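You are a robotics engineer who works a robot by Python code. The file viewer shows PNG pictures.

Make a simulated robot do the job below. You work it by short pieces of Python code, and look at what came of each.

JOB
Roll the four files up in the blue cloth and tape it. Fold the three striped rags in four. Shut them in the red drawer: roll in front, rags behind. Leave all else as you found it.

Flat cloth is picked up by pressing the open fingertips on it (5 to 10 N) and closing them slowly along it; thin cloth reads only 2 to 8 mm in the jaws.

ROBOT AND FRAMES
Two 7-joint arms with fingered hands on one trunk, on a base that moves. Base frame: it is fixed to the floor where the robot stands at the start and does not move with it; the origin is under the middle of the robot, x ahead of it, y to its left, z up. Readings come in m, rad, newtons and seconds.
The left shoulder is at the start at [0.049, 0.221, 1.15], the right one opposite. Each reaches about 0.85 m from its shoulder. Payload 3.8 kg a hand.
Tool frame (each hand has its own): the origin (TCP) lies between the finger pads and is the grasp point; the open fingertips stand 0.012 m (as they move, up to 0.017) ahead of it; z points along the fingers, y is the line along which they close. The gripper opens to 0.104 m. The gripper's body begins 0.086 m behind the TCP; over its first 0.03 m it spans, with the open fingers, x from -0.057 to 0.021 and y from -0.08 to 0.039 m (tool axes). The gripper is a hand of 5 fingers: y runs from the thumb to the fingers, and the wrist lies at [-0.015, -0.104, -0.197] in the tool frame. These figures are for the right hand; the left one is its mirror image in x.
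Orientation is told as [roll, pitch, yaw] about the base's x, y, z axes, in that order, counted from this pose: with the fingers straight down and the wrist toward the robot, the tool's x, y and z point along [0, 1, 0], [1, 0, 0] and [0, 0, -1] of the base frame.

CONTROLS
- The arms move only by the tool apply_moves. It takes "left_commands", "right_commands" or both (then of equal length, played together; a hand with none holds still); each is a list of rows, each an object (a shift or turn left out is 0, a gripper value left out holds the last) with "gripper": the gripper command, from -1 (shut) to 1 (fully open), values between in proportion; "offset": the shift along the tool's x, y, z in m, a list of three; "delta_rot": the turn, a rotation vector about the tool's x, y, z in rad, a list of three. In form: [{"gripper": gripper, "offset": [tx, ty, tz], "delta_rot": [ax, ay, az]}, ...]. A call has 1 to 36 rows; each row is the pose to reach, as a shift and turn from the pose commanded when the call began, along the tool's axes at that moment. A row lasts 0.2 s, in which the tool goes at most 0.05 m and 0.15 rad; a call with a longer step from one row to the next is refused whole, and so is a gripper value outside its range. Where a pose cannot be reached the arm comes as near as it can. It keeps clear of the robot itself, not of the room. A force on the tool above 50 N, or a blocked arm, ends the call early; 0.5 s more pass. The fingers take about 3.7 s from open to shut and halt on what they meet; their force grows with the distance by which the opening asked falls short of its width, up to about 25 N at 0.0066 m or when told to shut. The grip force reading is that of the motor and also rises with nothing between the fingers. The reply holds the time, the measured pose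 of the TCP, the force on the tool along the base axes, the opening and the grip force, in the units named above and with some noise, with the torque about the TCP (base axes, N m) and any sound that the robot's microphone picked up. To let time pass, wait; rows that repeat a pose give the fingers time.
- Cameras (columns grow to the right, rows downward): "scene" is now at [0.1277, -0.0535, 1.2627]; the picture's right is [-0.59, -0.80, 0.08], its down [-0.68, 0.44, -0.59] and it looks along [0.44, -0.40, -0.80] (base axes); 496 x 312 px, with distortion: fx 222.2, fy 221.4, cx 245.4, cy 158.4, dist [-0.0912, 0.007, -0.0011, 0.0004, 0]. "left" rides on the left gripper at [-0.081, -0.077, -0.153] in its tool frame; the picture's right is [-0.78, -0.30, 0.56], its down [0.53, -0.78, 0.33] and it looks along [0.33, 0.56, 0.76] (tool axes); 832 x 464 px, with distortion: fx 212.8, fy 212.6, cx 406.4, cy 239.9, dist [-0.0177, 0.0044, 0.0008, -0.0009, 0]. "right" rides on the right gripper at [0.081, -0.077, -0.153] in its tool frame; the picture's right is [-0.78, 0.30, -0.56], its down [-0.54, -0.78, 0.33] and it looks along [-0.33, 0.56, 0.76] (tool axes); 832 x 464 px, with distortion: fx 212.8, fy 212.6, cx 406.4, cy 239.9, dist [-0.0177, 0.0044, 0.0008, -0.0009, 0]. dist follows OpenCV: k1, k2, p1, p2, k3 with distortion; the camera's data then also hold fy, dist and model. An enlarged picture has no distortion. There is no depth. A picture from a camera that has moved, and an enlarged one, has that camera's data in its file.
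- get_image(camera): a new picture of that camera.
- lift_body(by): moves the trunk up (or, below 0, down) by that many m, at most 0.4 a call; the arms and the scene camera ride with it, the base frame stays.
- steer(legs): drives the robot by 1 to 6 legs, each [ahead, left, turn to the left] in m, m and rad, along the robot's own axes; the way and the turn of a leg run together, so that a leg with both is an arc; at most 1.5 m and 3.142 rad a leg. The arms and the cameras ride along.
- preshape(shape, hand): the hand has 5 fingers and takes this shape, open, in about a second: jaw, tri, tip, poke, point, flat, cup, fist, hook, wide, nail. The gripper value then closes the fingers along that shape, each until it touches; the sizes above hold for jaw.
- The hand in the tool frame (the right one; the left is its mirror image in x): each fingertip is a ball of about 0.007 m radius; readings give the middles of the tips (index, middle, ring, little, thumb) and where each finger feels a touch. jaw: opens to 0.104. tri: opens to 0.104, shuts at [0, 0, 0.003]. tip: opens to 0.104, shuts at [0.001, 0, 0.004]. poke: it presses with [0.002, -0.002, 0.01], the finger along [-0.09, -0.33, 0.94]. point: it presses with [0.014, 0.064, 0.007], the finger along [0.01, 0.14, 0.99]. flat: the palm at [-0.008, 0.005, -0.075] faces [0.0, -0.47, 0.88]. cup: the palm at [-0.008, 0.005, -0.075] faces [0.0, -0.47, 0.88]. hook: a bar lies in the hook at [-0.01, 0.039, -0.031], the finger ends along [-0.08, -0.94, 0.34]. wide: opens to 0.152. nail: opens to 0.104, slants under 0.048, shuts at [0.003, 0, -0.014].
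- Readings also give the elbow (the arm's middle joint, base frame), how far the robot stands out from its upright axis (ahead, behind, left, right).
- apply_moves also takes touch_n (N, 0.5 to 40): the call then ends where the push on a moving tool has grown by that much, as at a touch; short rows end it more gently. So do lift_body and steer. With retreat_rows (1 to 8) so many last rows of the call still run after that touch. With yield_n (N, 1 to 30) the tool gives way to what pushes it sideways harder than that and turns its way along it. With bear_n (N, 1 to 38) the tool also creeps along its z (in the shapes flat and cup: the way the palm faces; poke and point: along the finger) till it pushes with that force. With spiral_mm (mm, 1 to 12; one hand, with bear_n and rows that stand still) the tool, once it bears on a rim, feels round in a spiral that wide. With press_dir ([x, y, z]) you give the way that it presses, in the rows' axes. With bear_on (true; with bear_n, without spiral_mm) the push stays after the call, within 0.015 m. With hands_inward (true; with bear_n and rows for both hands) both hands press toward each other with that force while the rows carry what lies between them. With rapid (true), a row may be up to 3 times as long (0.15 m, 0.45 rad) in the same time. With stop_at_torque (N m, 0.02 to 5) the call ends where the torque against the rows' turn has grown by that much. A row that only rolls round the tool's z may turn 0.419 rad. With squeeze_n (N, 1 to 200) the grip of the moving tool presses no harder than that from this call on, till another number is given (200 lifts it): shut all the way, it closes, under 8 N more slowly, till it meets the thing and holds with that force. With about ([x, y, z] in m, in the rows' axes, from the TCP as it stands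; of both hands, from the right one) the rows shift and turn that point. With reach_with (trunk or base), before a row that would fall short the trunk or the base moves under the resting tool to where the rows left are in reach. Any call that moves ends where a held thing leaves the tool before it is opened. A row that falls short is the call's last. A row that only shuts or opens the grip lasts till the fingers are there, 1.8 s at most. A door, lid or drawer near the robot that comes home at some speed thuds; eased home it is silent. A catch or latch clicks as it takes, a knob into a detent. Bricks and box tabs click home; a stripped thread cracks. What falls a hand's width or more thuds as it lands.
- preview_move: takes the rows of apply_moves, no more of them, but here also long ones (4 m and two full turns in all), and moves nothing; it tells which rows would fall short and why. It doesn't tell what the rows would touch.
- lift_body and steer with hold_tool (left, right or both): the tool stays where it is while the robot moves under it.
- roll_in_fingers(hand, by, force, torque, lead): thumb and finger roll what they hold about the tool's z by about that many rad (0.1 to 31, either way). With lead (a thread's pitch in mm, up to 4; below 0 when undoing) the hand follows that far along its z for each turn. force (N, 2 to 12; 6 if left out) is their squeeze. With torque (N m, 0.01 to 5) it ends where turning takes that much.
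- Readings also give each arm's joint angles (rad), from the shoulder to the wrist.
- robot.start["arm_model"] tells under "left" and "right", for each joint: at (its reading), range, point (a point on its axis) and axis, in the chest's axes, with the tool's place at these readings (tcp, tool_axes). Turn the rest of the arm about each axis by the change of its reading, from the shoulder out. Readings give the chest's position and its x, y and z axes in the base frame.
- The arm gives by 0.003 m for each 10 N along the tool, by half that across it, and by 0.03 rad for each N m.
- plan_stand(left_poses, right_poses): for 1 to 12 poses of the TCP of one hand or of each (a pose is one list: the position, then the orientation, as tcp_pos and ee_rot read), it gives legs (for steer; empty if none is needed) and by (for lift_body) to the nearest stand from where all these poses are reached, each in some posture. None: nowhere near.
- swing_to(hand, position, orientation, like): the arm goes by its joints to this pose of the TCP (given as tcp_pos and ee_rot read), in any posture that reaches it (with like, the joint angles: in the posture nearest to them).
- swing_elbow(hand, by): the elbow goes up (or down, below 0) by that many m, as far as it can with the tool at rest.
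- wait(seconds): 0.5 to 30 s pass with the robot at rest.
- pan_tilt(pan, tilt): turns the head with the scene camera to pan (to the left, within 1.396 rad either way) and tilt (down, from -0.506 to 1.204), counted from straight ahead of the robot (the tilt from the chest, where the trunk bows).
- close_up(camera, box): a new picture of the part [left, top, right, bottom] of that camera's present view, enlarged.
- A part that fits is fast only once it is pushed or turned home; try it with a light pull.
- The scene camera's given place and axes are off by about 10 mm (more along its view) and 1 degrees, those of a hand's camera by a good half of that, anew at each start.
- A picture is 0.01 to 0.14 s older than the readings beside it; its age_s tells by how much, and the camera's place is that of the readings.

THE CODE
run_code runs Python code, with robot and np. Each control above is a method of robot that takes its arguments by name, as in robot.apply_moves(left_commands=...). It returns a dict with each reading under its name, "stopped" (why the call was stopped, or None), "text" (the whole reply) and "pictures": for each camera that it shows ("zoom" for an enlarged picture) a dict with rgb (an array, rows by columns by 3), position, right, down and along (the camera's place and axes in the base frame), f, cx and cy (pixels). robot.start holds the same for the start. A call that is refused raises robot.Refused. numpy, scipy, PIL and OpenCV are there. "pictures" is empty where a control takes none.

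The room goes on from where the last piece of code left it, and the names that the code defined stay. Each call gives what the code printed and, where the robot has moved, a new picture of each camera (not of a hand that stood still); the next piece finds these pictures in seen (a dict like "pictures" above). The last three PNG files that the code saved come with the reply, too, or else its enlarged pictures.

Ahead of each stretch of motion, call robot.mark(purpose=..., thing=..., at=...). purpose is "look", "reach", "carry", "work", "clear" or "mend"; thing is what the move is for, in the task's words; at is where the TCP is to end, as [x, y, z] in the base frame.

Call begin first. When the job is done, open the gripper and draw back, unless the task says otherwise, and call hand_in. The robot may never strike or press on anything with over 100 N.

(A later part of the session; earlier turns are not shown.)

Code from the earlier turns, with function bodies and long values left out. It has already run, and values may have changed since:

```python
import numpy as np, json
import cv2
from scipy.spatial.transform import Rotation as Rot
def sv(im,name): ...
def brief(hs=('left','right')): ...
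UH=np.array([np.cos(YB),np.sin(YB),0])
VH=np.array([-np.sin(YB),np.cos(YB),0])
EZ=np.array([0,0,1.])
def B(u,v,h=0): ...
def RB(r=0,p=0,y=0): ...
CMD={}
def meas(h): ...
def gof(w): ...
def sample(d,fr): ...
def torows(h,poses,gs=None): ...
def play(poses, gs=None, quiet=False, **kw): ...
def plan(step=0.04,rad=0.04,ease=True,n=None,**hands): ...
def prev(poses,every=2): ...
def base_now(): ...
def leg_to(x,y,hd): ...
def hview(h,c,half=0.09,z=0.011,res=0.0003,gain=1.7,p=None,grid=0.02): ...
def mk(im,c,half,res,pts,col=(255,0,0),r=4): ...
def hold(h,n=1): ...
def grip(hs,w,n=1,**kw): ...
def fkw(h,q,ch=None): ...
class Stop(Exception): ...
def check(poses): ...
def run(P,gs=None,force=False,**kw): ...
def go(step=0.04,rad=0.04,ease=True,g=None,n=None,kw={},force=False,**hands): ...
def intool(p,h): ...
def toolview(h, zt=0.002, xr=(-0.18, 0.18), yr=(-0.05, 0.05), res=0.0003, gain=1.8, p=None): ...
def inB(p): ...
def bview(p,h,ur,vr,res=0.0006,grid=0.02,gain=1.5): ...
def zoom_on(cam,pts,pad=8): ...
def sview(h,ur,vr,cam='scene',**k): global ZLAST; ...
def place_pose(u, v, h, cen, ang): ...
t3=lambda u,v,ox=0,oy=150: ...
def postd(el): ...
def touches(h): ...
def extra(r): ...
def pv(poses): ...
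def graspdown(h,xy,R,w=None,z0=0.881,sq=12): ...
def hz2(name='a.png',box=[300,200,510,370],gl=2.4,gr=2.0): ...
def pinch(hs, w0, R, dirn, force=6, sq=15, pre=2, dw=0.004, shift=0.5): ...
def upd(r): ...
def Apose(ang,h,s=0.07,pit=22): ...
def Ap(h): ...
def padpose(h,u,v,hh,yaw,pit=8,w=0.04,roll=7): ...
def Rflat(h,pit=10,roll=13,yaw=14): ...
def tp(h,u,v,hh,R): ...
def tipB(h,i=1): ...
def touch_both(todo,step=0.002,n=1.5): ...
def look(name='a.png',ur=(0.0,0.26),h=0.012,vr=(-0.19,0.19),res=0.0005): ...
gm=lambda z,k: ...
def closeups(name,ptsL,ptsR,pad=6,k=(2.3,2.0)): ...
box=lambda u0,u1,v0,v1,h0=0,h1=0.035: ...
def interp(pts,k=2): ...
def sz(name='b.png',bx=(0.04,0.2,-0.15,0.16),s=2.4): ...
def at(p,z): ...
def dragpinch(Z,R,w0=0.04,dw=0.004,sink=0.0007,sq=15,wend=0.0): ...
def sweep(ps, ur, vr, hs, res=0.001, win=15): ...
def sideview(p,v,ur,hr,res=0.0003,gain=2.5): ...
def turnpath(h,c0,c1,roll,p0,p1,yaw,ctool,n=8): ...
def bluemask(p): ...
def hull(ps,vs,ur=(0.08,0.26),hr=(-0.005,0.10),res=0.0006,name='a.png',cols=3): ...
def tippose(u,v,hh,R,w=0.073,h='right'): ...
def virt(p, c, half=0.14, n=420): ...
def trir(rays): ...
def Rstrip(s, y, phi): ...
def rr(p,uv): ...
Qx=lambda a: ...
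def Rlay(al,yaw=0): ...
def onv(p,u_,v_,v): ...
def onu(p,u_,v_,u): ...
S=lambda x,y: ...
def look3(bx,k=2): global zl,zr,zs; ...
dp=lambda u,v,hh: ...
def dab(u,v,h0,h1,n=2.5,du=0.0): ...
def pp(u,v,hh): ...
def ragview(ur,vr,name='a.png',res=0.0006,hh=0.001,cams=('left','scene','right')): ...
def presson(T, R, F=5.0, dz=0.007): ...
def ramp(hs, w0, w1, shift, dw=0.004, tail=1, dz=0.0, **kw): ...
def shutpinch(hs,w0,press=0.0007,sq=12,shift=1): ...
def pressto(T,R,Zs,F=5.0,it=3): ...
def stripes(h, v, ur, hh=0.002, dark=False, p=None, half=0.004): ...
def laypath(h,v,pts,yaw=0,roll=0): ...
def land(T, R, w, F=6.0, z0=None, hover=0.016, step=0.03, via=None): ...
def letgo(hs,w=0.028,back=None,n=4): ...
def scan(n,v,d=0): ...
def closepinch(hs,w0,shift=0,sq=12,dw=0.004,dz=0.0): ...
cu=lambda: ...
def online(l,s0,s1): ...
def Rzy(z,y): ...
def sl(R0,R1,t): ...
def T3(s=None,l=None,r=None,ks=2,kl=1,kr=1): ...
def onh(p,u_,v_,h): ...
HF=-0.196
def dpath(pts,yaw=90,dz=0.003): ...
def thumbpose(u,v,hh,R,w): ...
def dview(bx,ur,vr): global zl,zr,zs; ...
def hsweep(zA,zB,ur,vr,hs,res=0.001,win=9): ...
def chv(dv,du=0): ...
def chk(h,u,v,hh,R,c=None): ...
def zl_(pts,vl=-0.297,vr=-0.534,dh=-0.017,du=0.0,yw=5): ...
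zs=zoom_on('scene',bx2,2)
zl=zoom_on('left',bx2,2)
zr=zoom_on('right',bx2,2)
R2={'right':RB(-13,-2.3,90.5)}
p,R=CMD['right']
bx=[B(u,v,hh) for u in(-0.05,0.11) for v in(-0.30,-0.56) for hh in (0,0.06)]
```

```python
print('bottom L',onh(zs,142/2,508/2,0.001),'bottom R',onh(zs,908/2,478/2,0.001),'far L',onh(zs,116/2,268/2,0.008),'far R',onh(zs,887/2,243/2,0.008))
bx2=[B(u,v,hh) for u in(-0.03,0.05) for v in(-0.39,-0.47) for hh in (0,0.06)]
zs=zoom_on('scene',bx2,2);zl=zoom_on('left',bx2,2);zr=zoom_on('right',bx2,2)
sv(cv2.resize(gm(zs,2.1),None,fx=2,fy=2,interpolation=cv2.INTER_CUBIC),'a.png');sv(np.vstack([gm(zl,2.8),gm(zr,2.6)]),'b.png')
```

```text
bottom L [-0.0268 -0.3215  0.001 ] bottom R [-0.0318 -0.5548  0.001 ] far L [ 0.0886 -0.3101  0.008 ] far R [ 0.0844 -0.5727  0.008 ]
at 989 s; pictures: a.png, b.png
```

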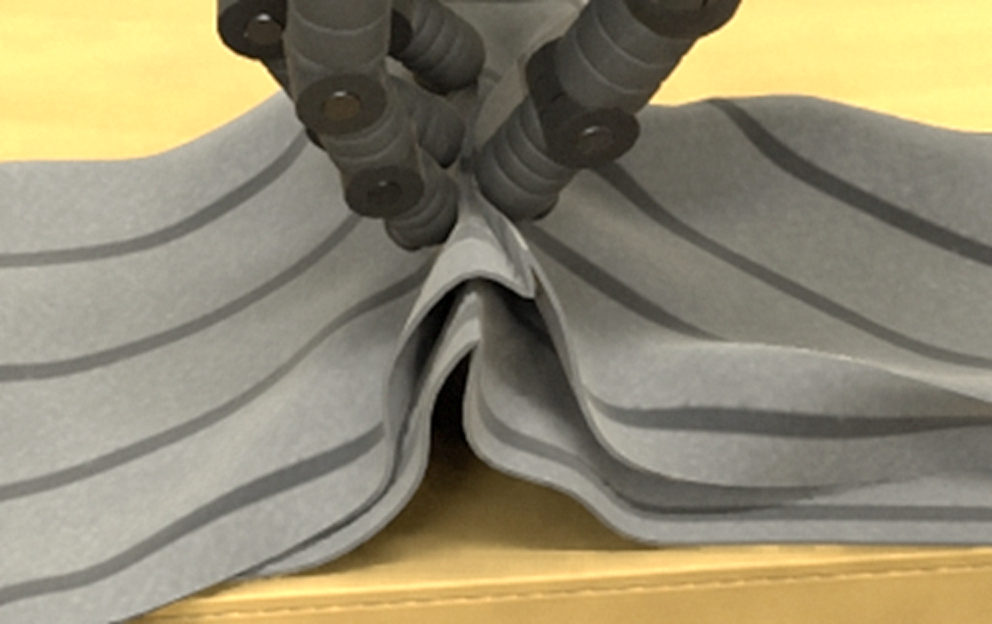

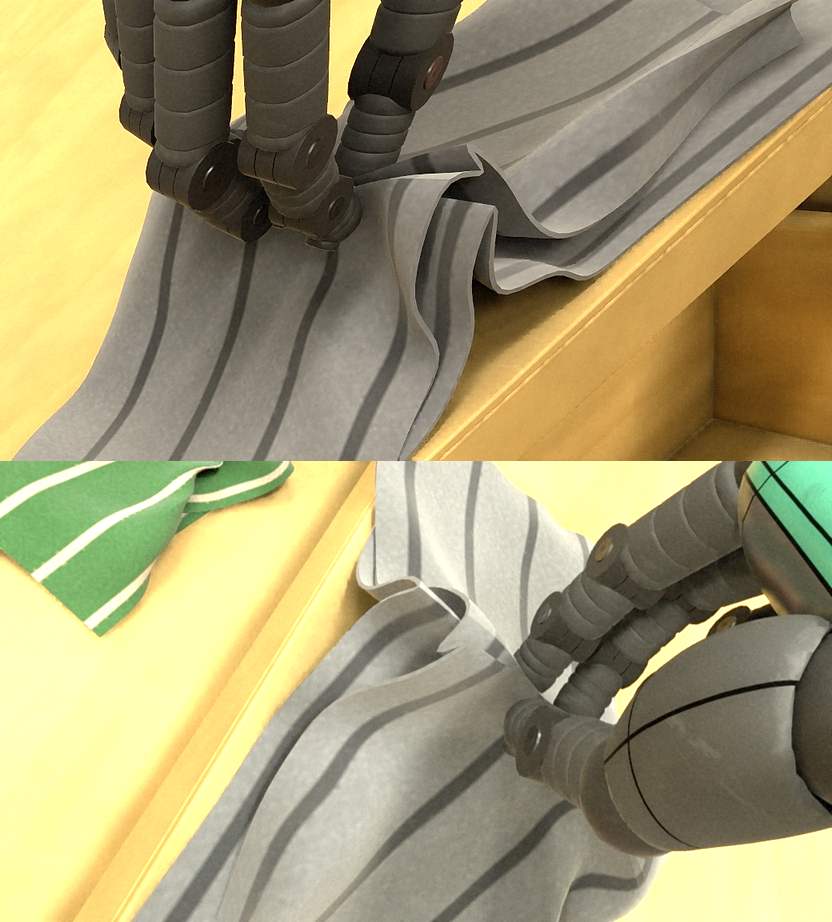

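```python
robot.mark(purpose='work',thing='gray striped rag: second fold, lift till both halves hang',at=B(0.025,-0.435,0.12).tolist())
r=go(step=0.014,right=[(B(0.027,-0.433,0.115),RB(-12,-2,90.5))]);brief(['right'])
bx=[B(u,v,hh) for u in(-0.05,0.11) for v in(-0.33,-0.54) for hh in (0,0.12)]
look3(bx)
```

```text
t=990.8 stop=None
 R p=[0.4823, -0.6056, 0.9727] rpy=[-12.   -2.3  95.7] F=[0.0, -0.1, -0.9] open=0.0058 gf=11.7 elb=[ 0.15 -0.79  1.14] q=[ 1.59  0.09 -0.81  0.38  1.47 -1.41 -1.46]
at 991 s; pictures: scene, right, a.png, b.png
```

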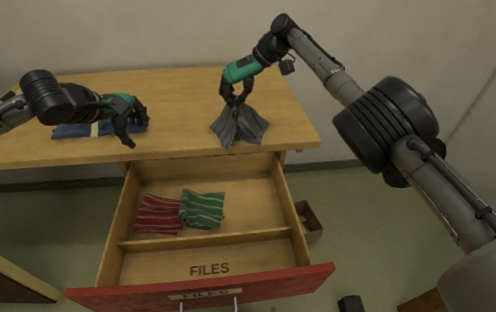

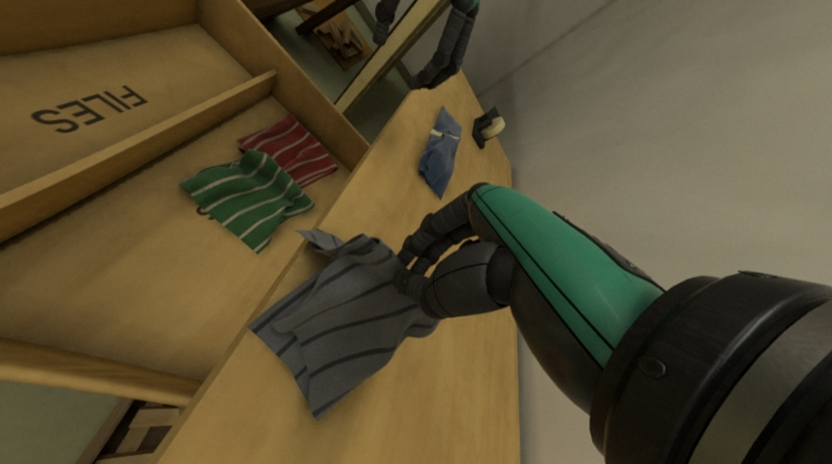

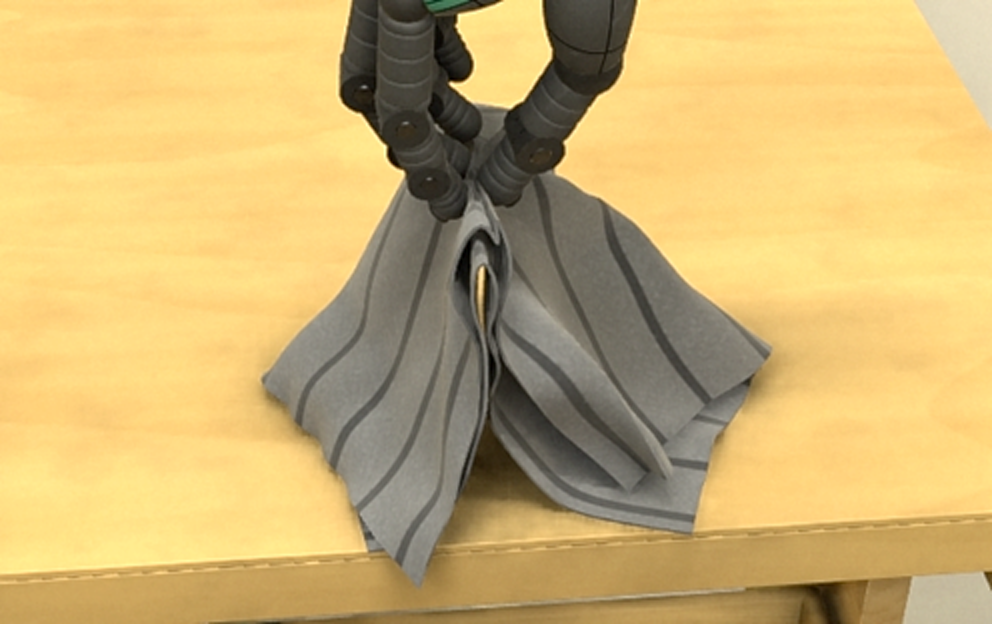

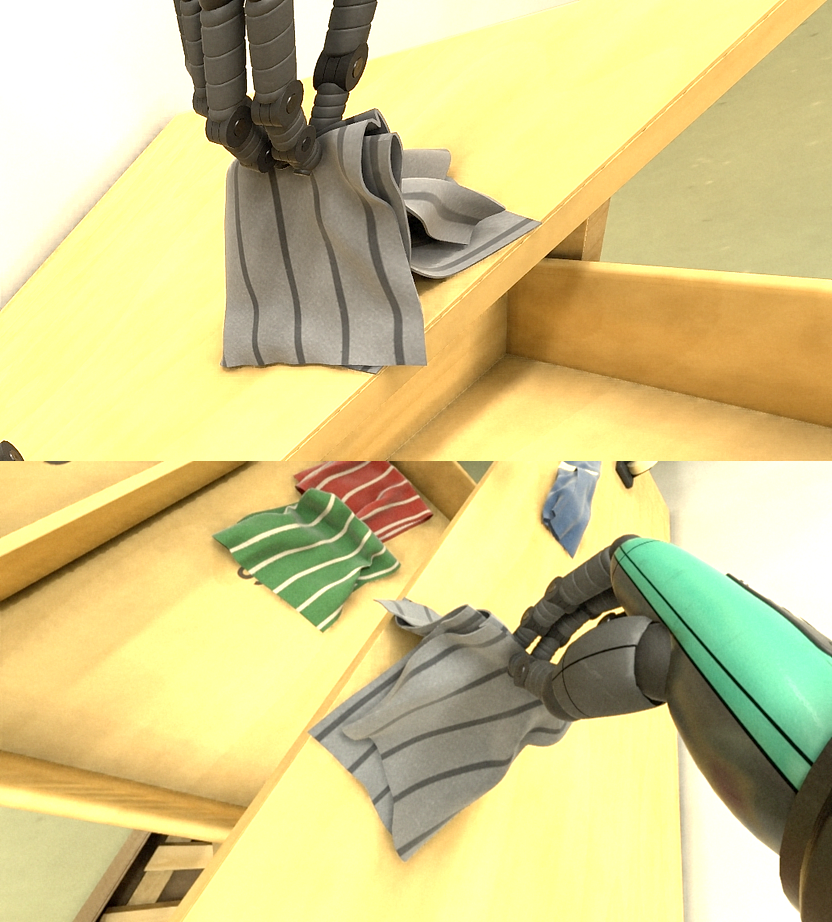

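```python
robot.mark(purpose='carry',thing='gray striped rag: to the rear of the drawer',at=B(-0.148,-0.402,HF+0.03).tolist())
def dp(pts,u=-0.148,rl=-12): return [(B(u,v,HF+hh+0.003),RB(rl,p,90)) for v,hh,p in pts]
r=go(step=0.026,rad=0.03,right=[(B(0.015,-0.44,0.165),RB(-13,-1,90)),(B(-0.06,-0.49,0.185),RB(-12,0,90)),(B(-0.135,-0.58,0.14),RB(-12,0,90))]+dp([(-0.628,0.24,0),(-0.625,0.17,0)]));brief(['right'])
bx=[B(u,v,HF+hh) for u in(-0.22,-0.06) for v in(-0.54,-0.68) for hh in (0,0.19)]
look3(bx)
```

```text
t=995.2 stop=None
 R p=[0.3261, -0.8132, 0.8335] rpy=[-12.   -0.4  95.3] F=[0.1, -0.1, -0.5] open=0.0058 gf=12.0 elb=[-0.   -1.03  1.02] q=[ 0.77  0.97 -0.64  1.56  1.67 -1.27 -1.38]
at 996 s; pictures: scene, right, a.png, b.png
```

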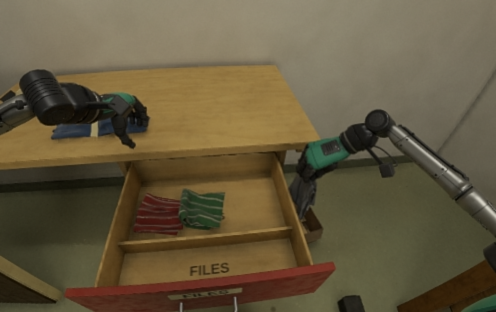

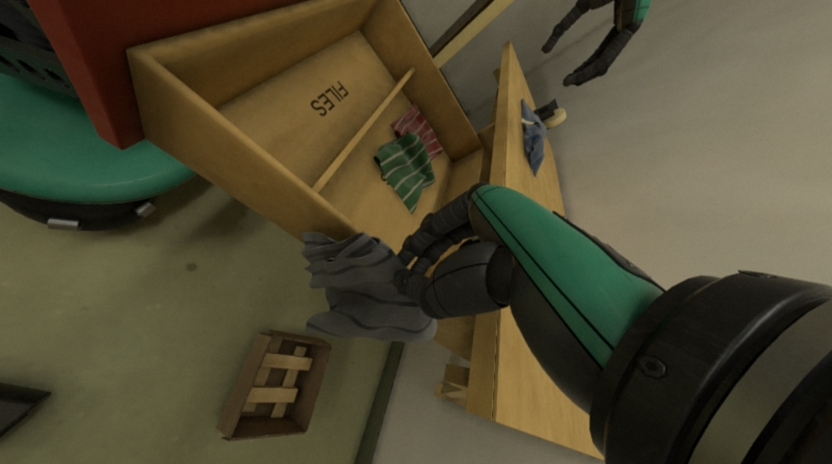

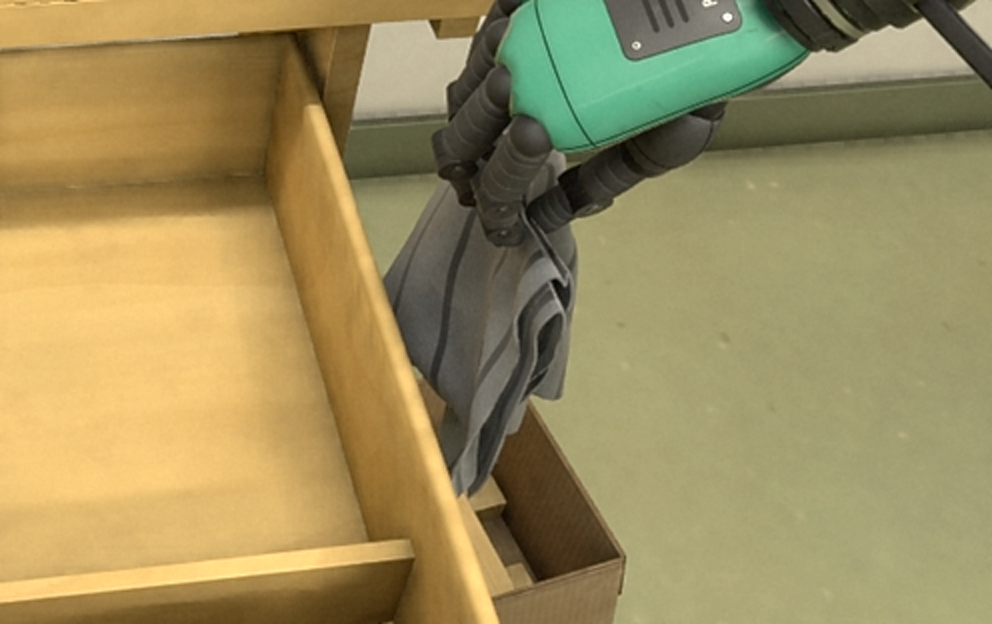

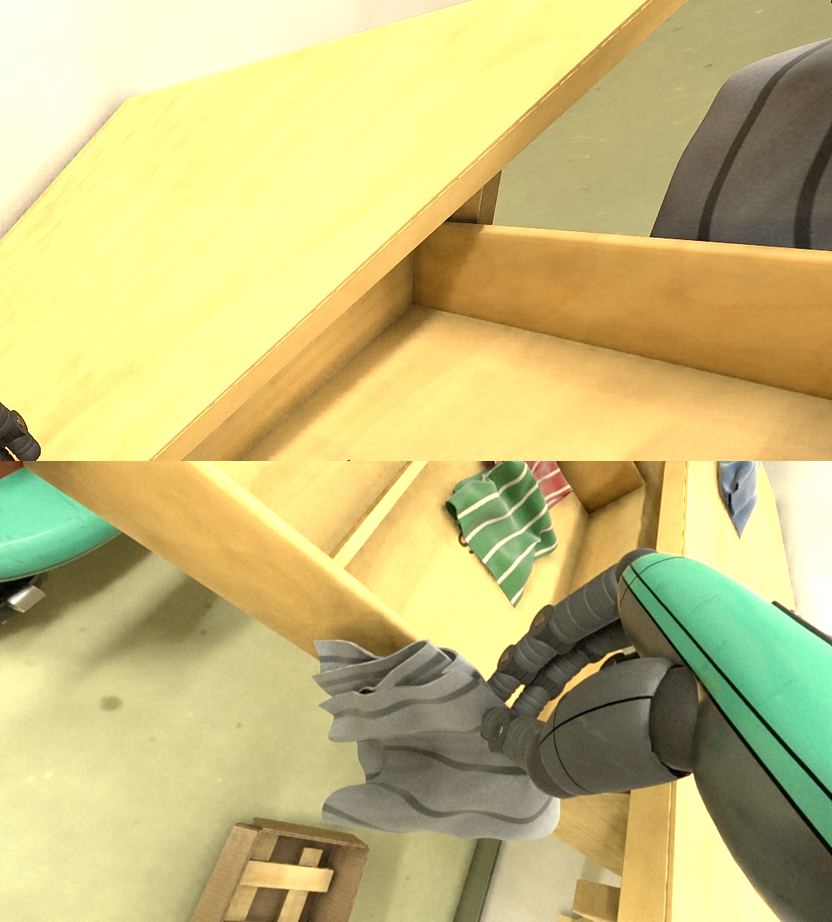

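```python
r=go(step=0.014,rad=0.02,right=dp([(-0.585,0.152,2),(-0.54,0.138,6),(-0.495,0.108,12),(-0.462,0.07,18),(-0.438,0.042,23),(-0.404,0.026,26)]));brief(['right'])
bx=[B(u,v,HF+hh) for u in(-0.24,-0.02) for v in(-0.33,-0.58) for hh in (0.0,0.06)]
dview(bx,(-0.26,0.02),(-0.58,-0.30))
```

```text
t=1000.5 stop=None
 R p=[0.305, -0.5919, 0.6915] rpy=[-11.7  25.6  95.6] F=[0.0, -0.2, -0.9] open=0.0053 gf=12.1 elb=[ 0.07 -0.86  0.96] q=[ 0.94  0.31 -1.15  1.3   0.86 -1.23 -0.83]
at 1000 s; pictures: scene, right, a.png, b.png, c.png
```

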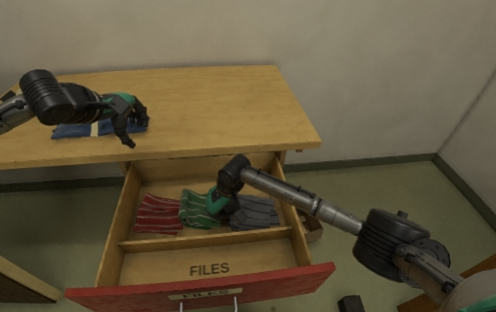

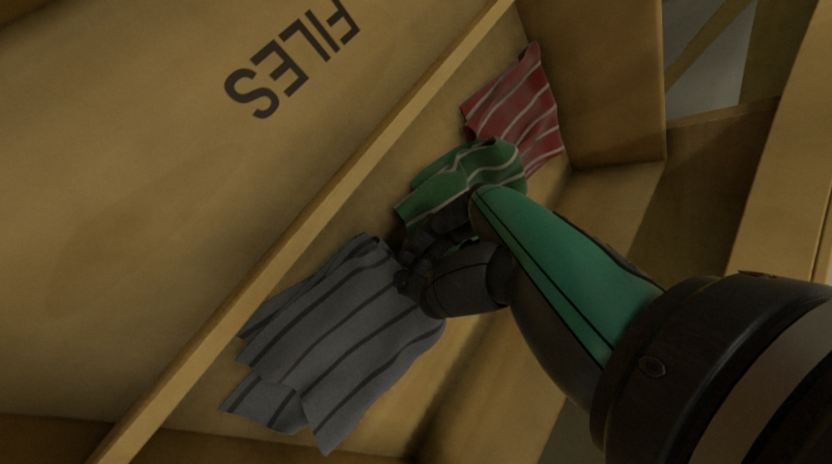

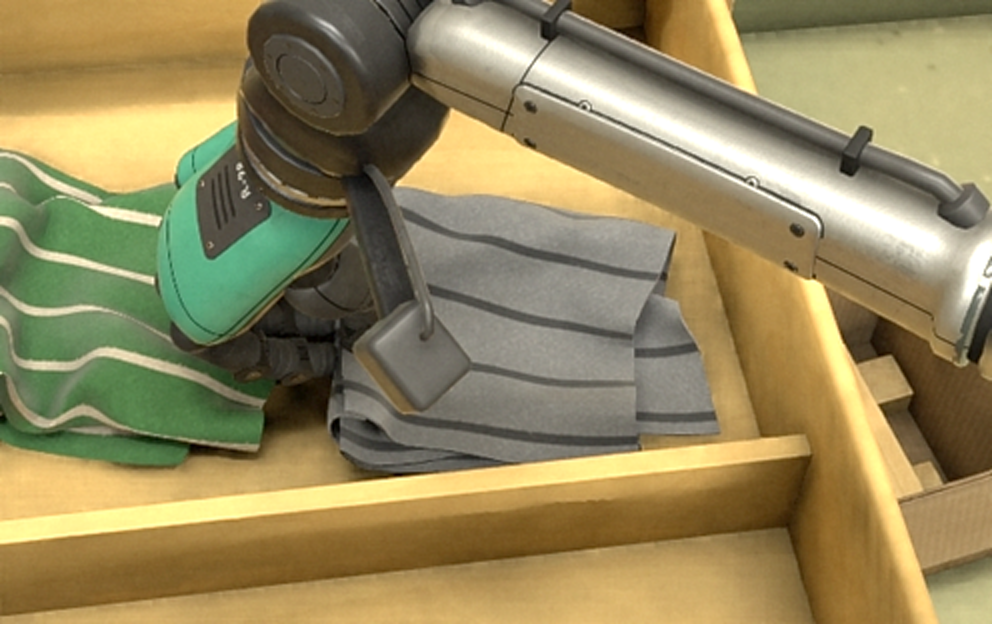

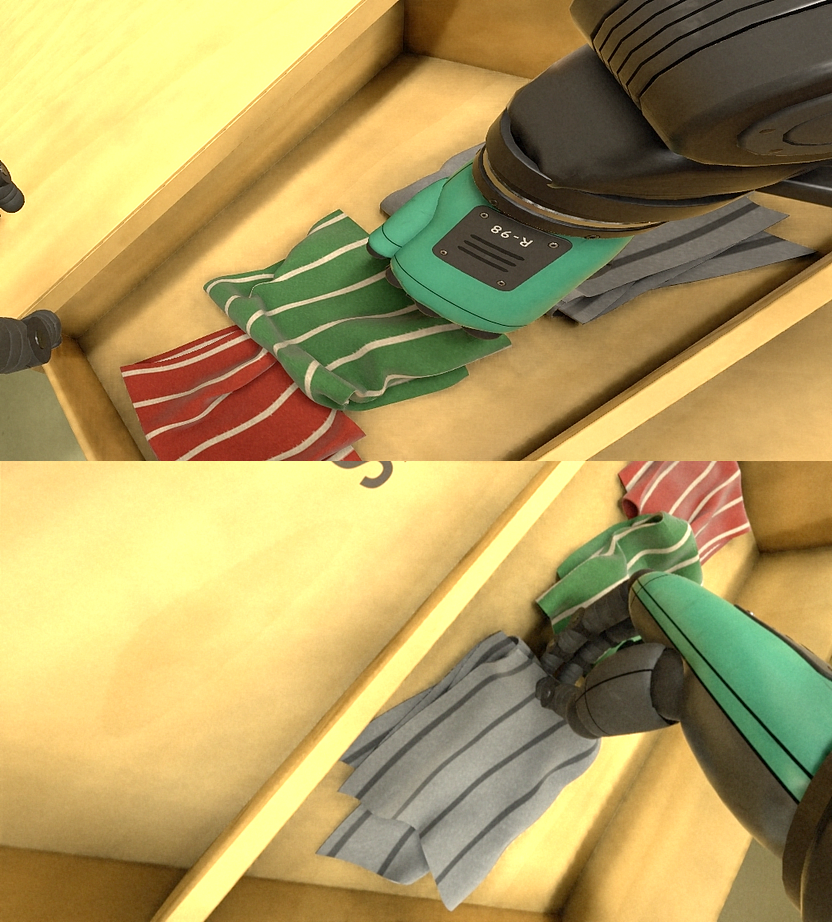

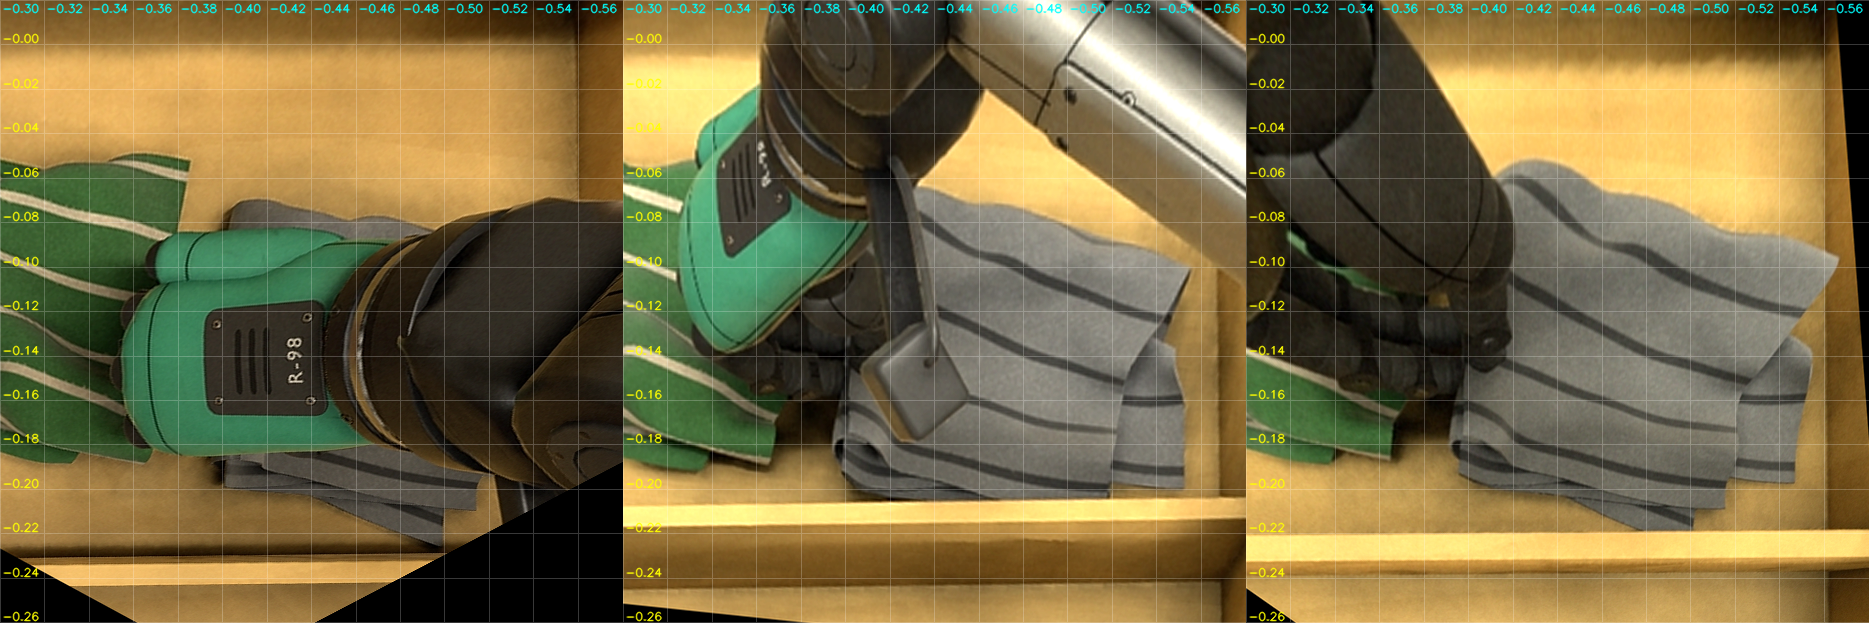

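```python
robot.mark(purpose='clear',thing='gray striped rag: let go in the drawer',at=B(-0.148,-0.37,HF+0.12).tolist())
p,R=CMD['right']
r=run({'right':[(p+EZ*0.001,R)]*3+[(p+EZ*(0.001+0.0015*k)+VH*0.006*k,R) for k in range(1,7)]},{'right':[gof(0.02)]*9})
p,R=CMD['right']
r=go(step=0.025,rad=0.02,right=[(p+EZ*0.035+VH*0.004,RB(-10,22,90)),(B(-0.145,-0.385,HF+0.15),RB(-6,8,88))],g={'right':0.03})
brief(['right'])
bx=[B(u,v,HF+hh) for u in(-0.24,-0.02) for v in(-0.09,-0.58) for hh in (0.0,0.04)]
zs=zoom_on('scene',bx,3);zl=zoom_on('left',bx,3);zr=zoom_on('right',bx,3)
sv(cv2.resize(gm(zs,2.2),None,fx=2.6,fy=2.6,interpolation=cv2.INTER_CUBIC),'a.png');sv(np.vstack([gm(zl,2.6),gm(zr,2.6)]),'b.png')
sv(np.vstack([bview(z,HF+0.012,(-0.25,-0.02),(-0.58,-0.07),res=0.0005,gain=2.2) for z in (zl,zr)]),'c.png')
```

```text
t=1004.4 stop=None
 R p=[0.3064, -0.5738, 0.8123] rpy=[-6.1  7.8 93.7] F=[-0.1, 0.0, -0.7] open=0.0269 gf=0.0 elb=[ 0.08 -0.89  0.98] q=[ 0.97  0.41 -0.92  1.49  1.16 -1.33 -0.81]
at 1004 s; pictures: scene, right, a.png, b.png, c.png
```

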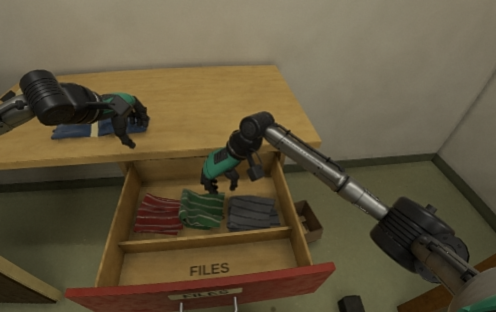

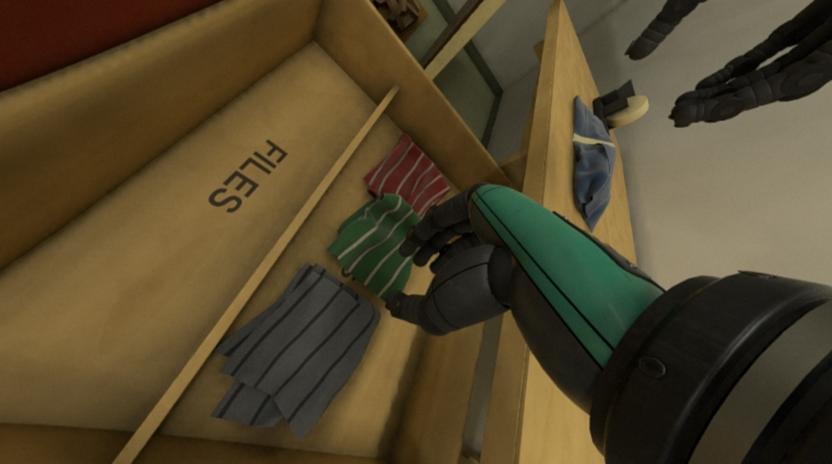

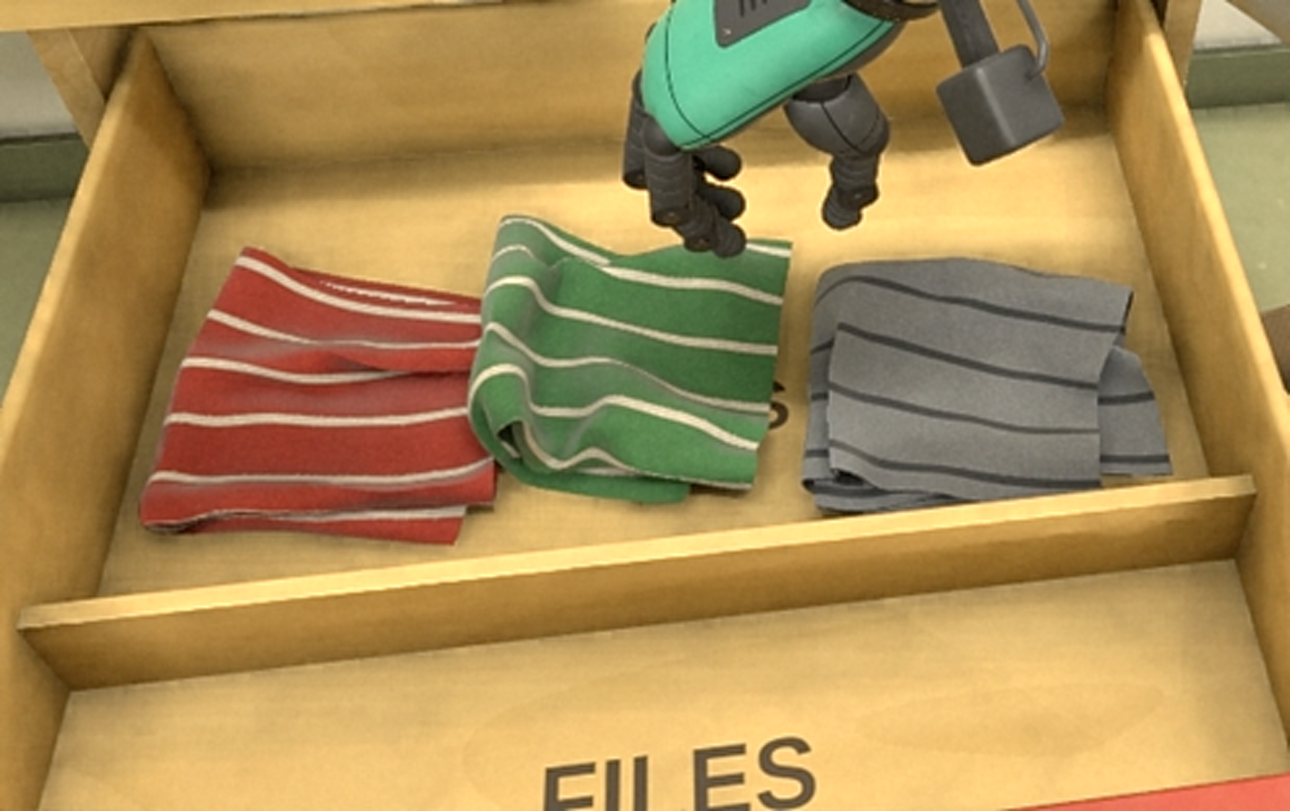

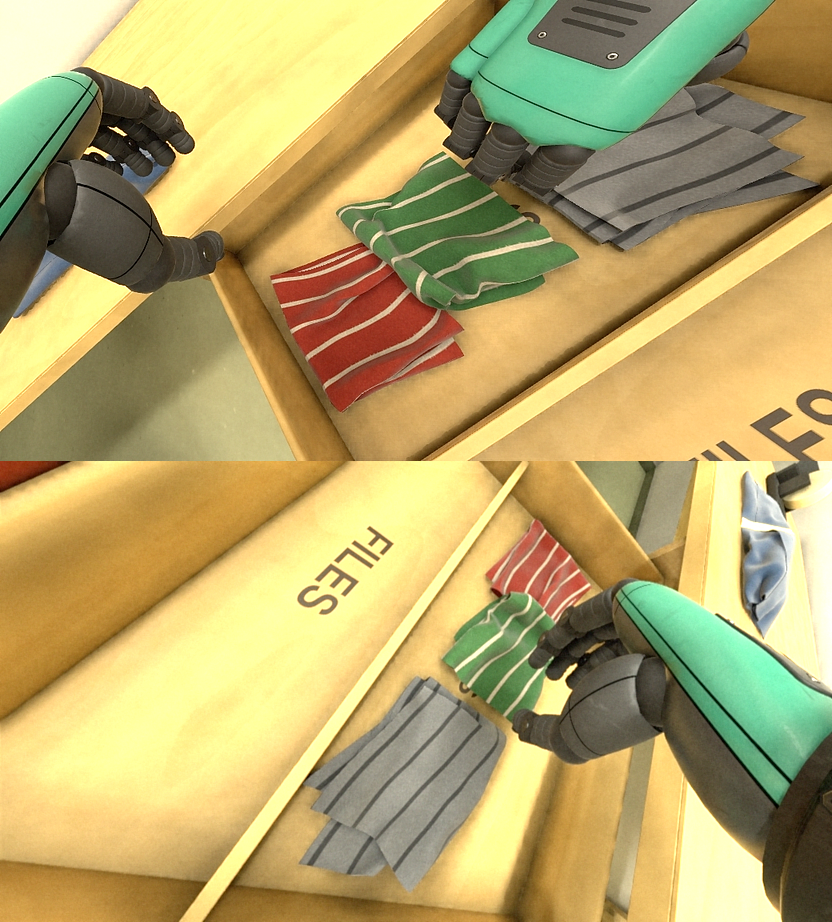

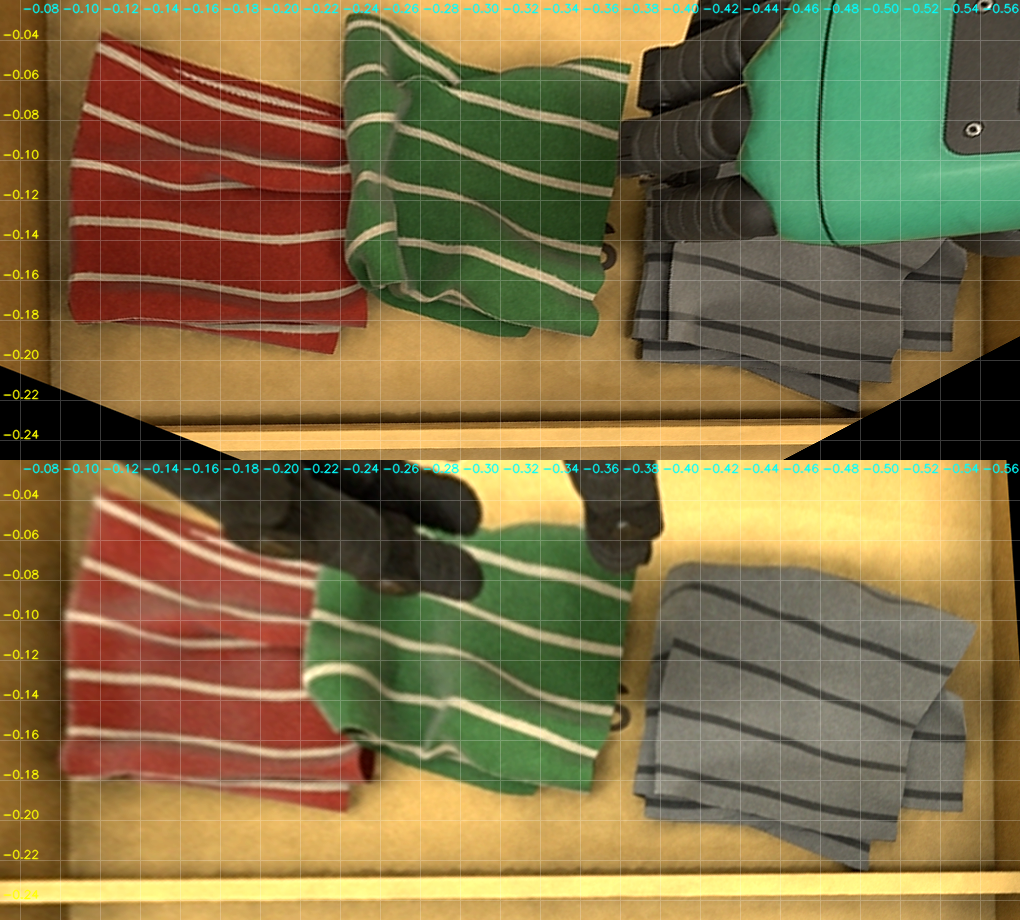

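```python
def fpose(u,v,hh,R,w): return B(u,v,HF+hh+0.003)-R@np.array([-0.002,w/2+0.007,0.0035]),R
RS=RB(-19,14,86)
robot.mark(purpose='work',thing='green striped rag: stroke its fold flat',at=B(-0.115,-0.25,HF+0.025).tolist())
r=go(step=0.028,rad=0.02,right=[fpose(-0.125,-0.325,0.08,RB(-15,12,87),0.03),fpose(-0.115,-0.292,0.033,RS,0.03)],left=[(B(-0.04,-0.11,0.12),RB(0,-14,-6)),(B(0.03,-0.04,0.12),RB(0,-15,0))],g={'right':0.03,'left':0.09})
r=go(step=0.008,right=[fpose(-0.113,-0.258,0.029,RS,0.03),fpose(-0.112,-0.236,0.025,RS,0.03)])
r=go(step=0.003,ease=False,right=[fpose(-0.112,-0.229,0.010,RS,0.03)],kw=dict(touch_n=3.0))
brief()
p,R=CMD['right']
r=go(step=0.025,right=[(p+EZ*0.04,R),(B(-0.14,-0.33,HF+0.16),RB(-12,8,84))])
zs=zoom_on('scene',bx,3);zr=zoom_on('right',bx,3)
sv(cv2.resize(gm(zs,2.2),None,fx=2.6,fy=2.6,interpolation=cv2.INTER_CUBIC),'a.png');sv(gm(zr,2.6),'b.png')
```

```text
> stopped in row 6 (right hand): the force on the tool changed by as much as was asked; the commanded pose now lies on the row's line, as far along as the tool got
t=1011.0 stop=stopped in row 6 (right hand): the force on the tool changed by as much as was asked; the commanded pose now lies on the row's line, as far along as the tool got
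 L p=[0.4479, -0.2135, 0.9774] rpy=[ -0.2 -14.6   5.8] F=[-0.4, -0.1, 1.1] open=0.0903 gf=0.1 elb=[-0.02 -0.13  1.12] q=[ 1.49  0.98 -1.29  1.43  0.98 -0.86  0.6 ]
 R p=[0.3206, -0.4347, 0.6856] rpy=[-18.8  13.3  91.7] F=[-0.3, -1.3, 2.6] open=0.0272 gf=0.1 elb=[ 0.09 -0.75  0.99] q=[ 1.09 -0.04 -1.38  0.89  0.96 -0.84 -0.72]
at 1013 s; pictures: scene, right, left, a.png, b.png
```

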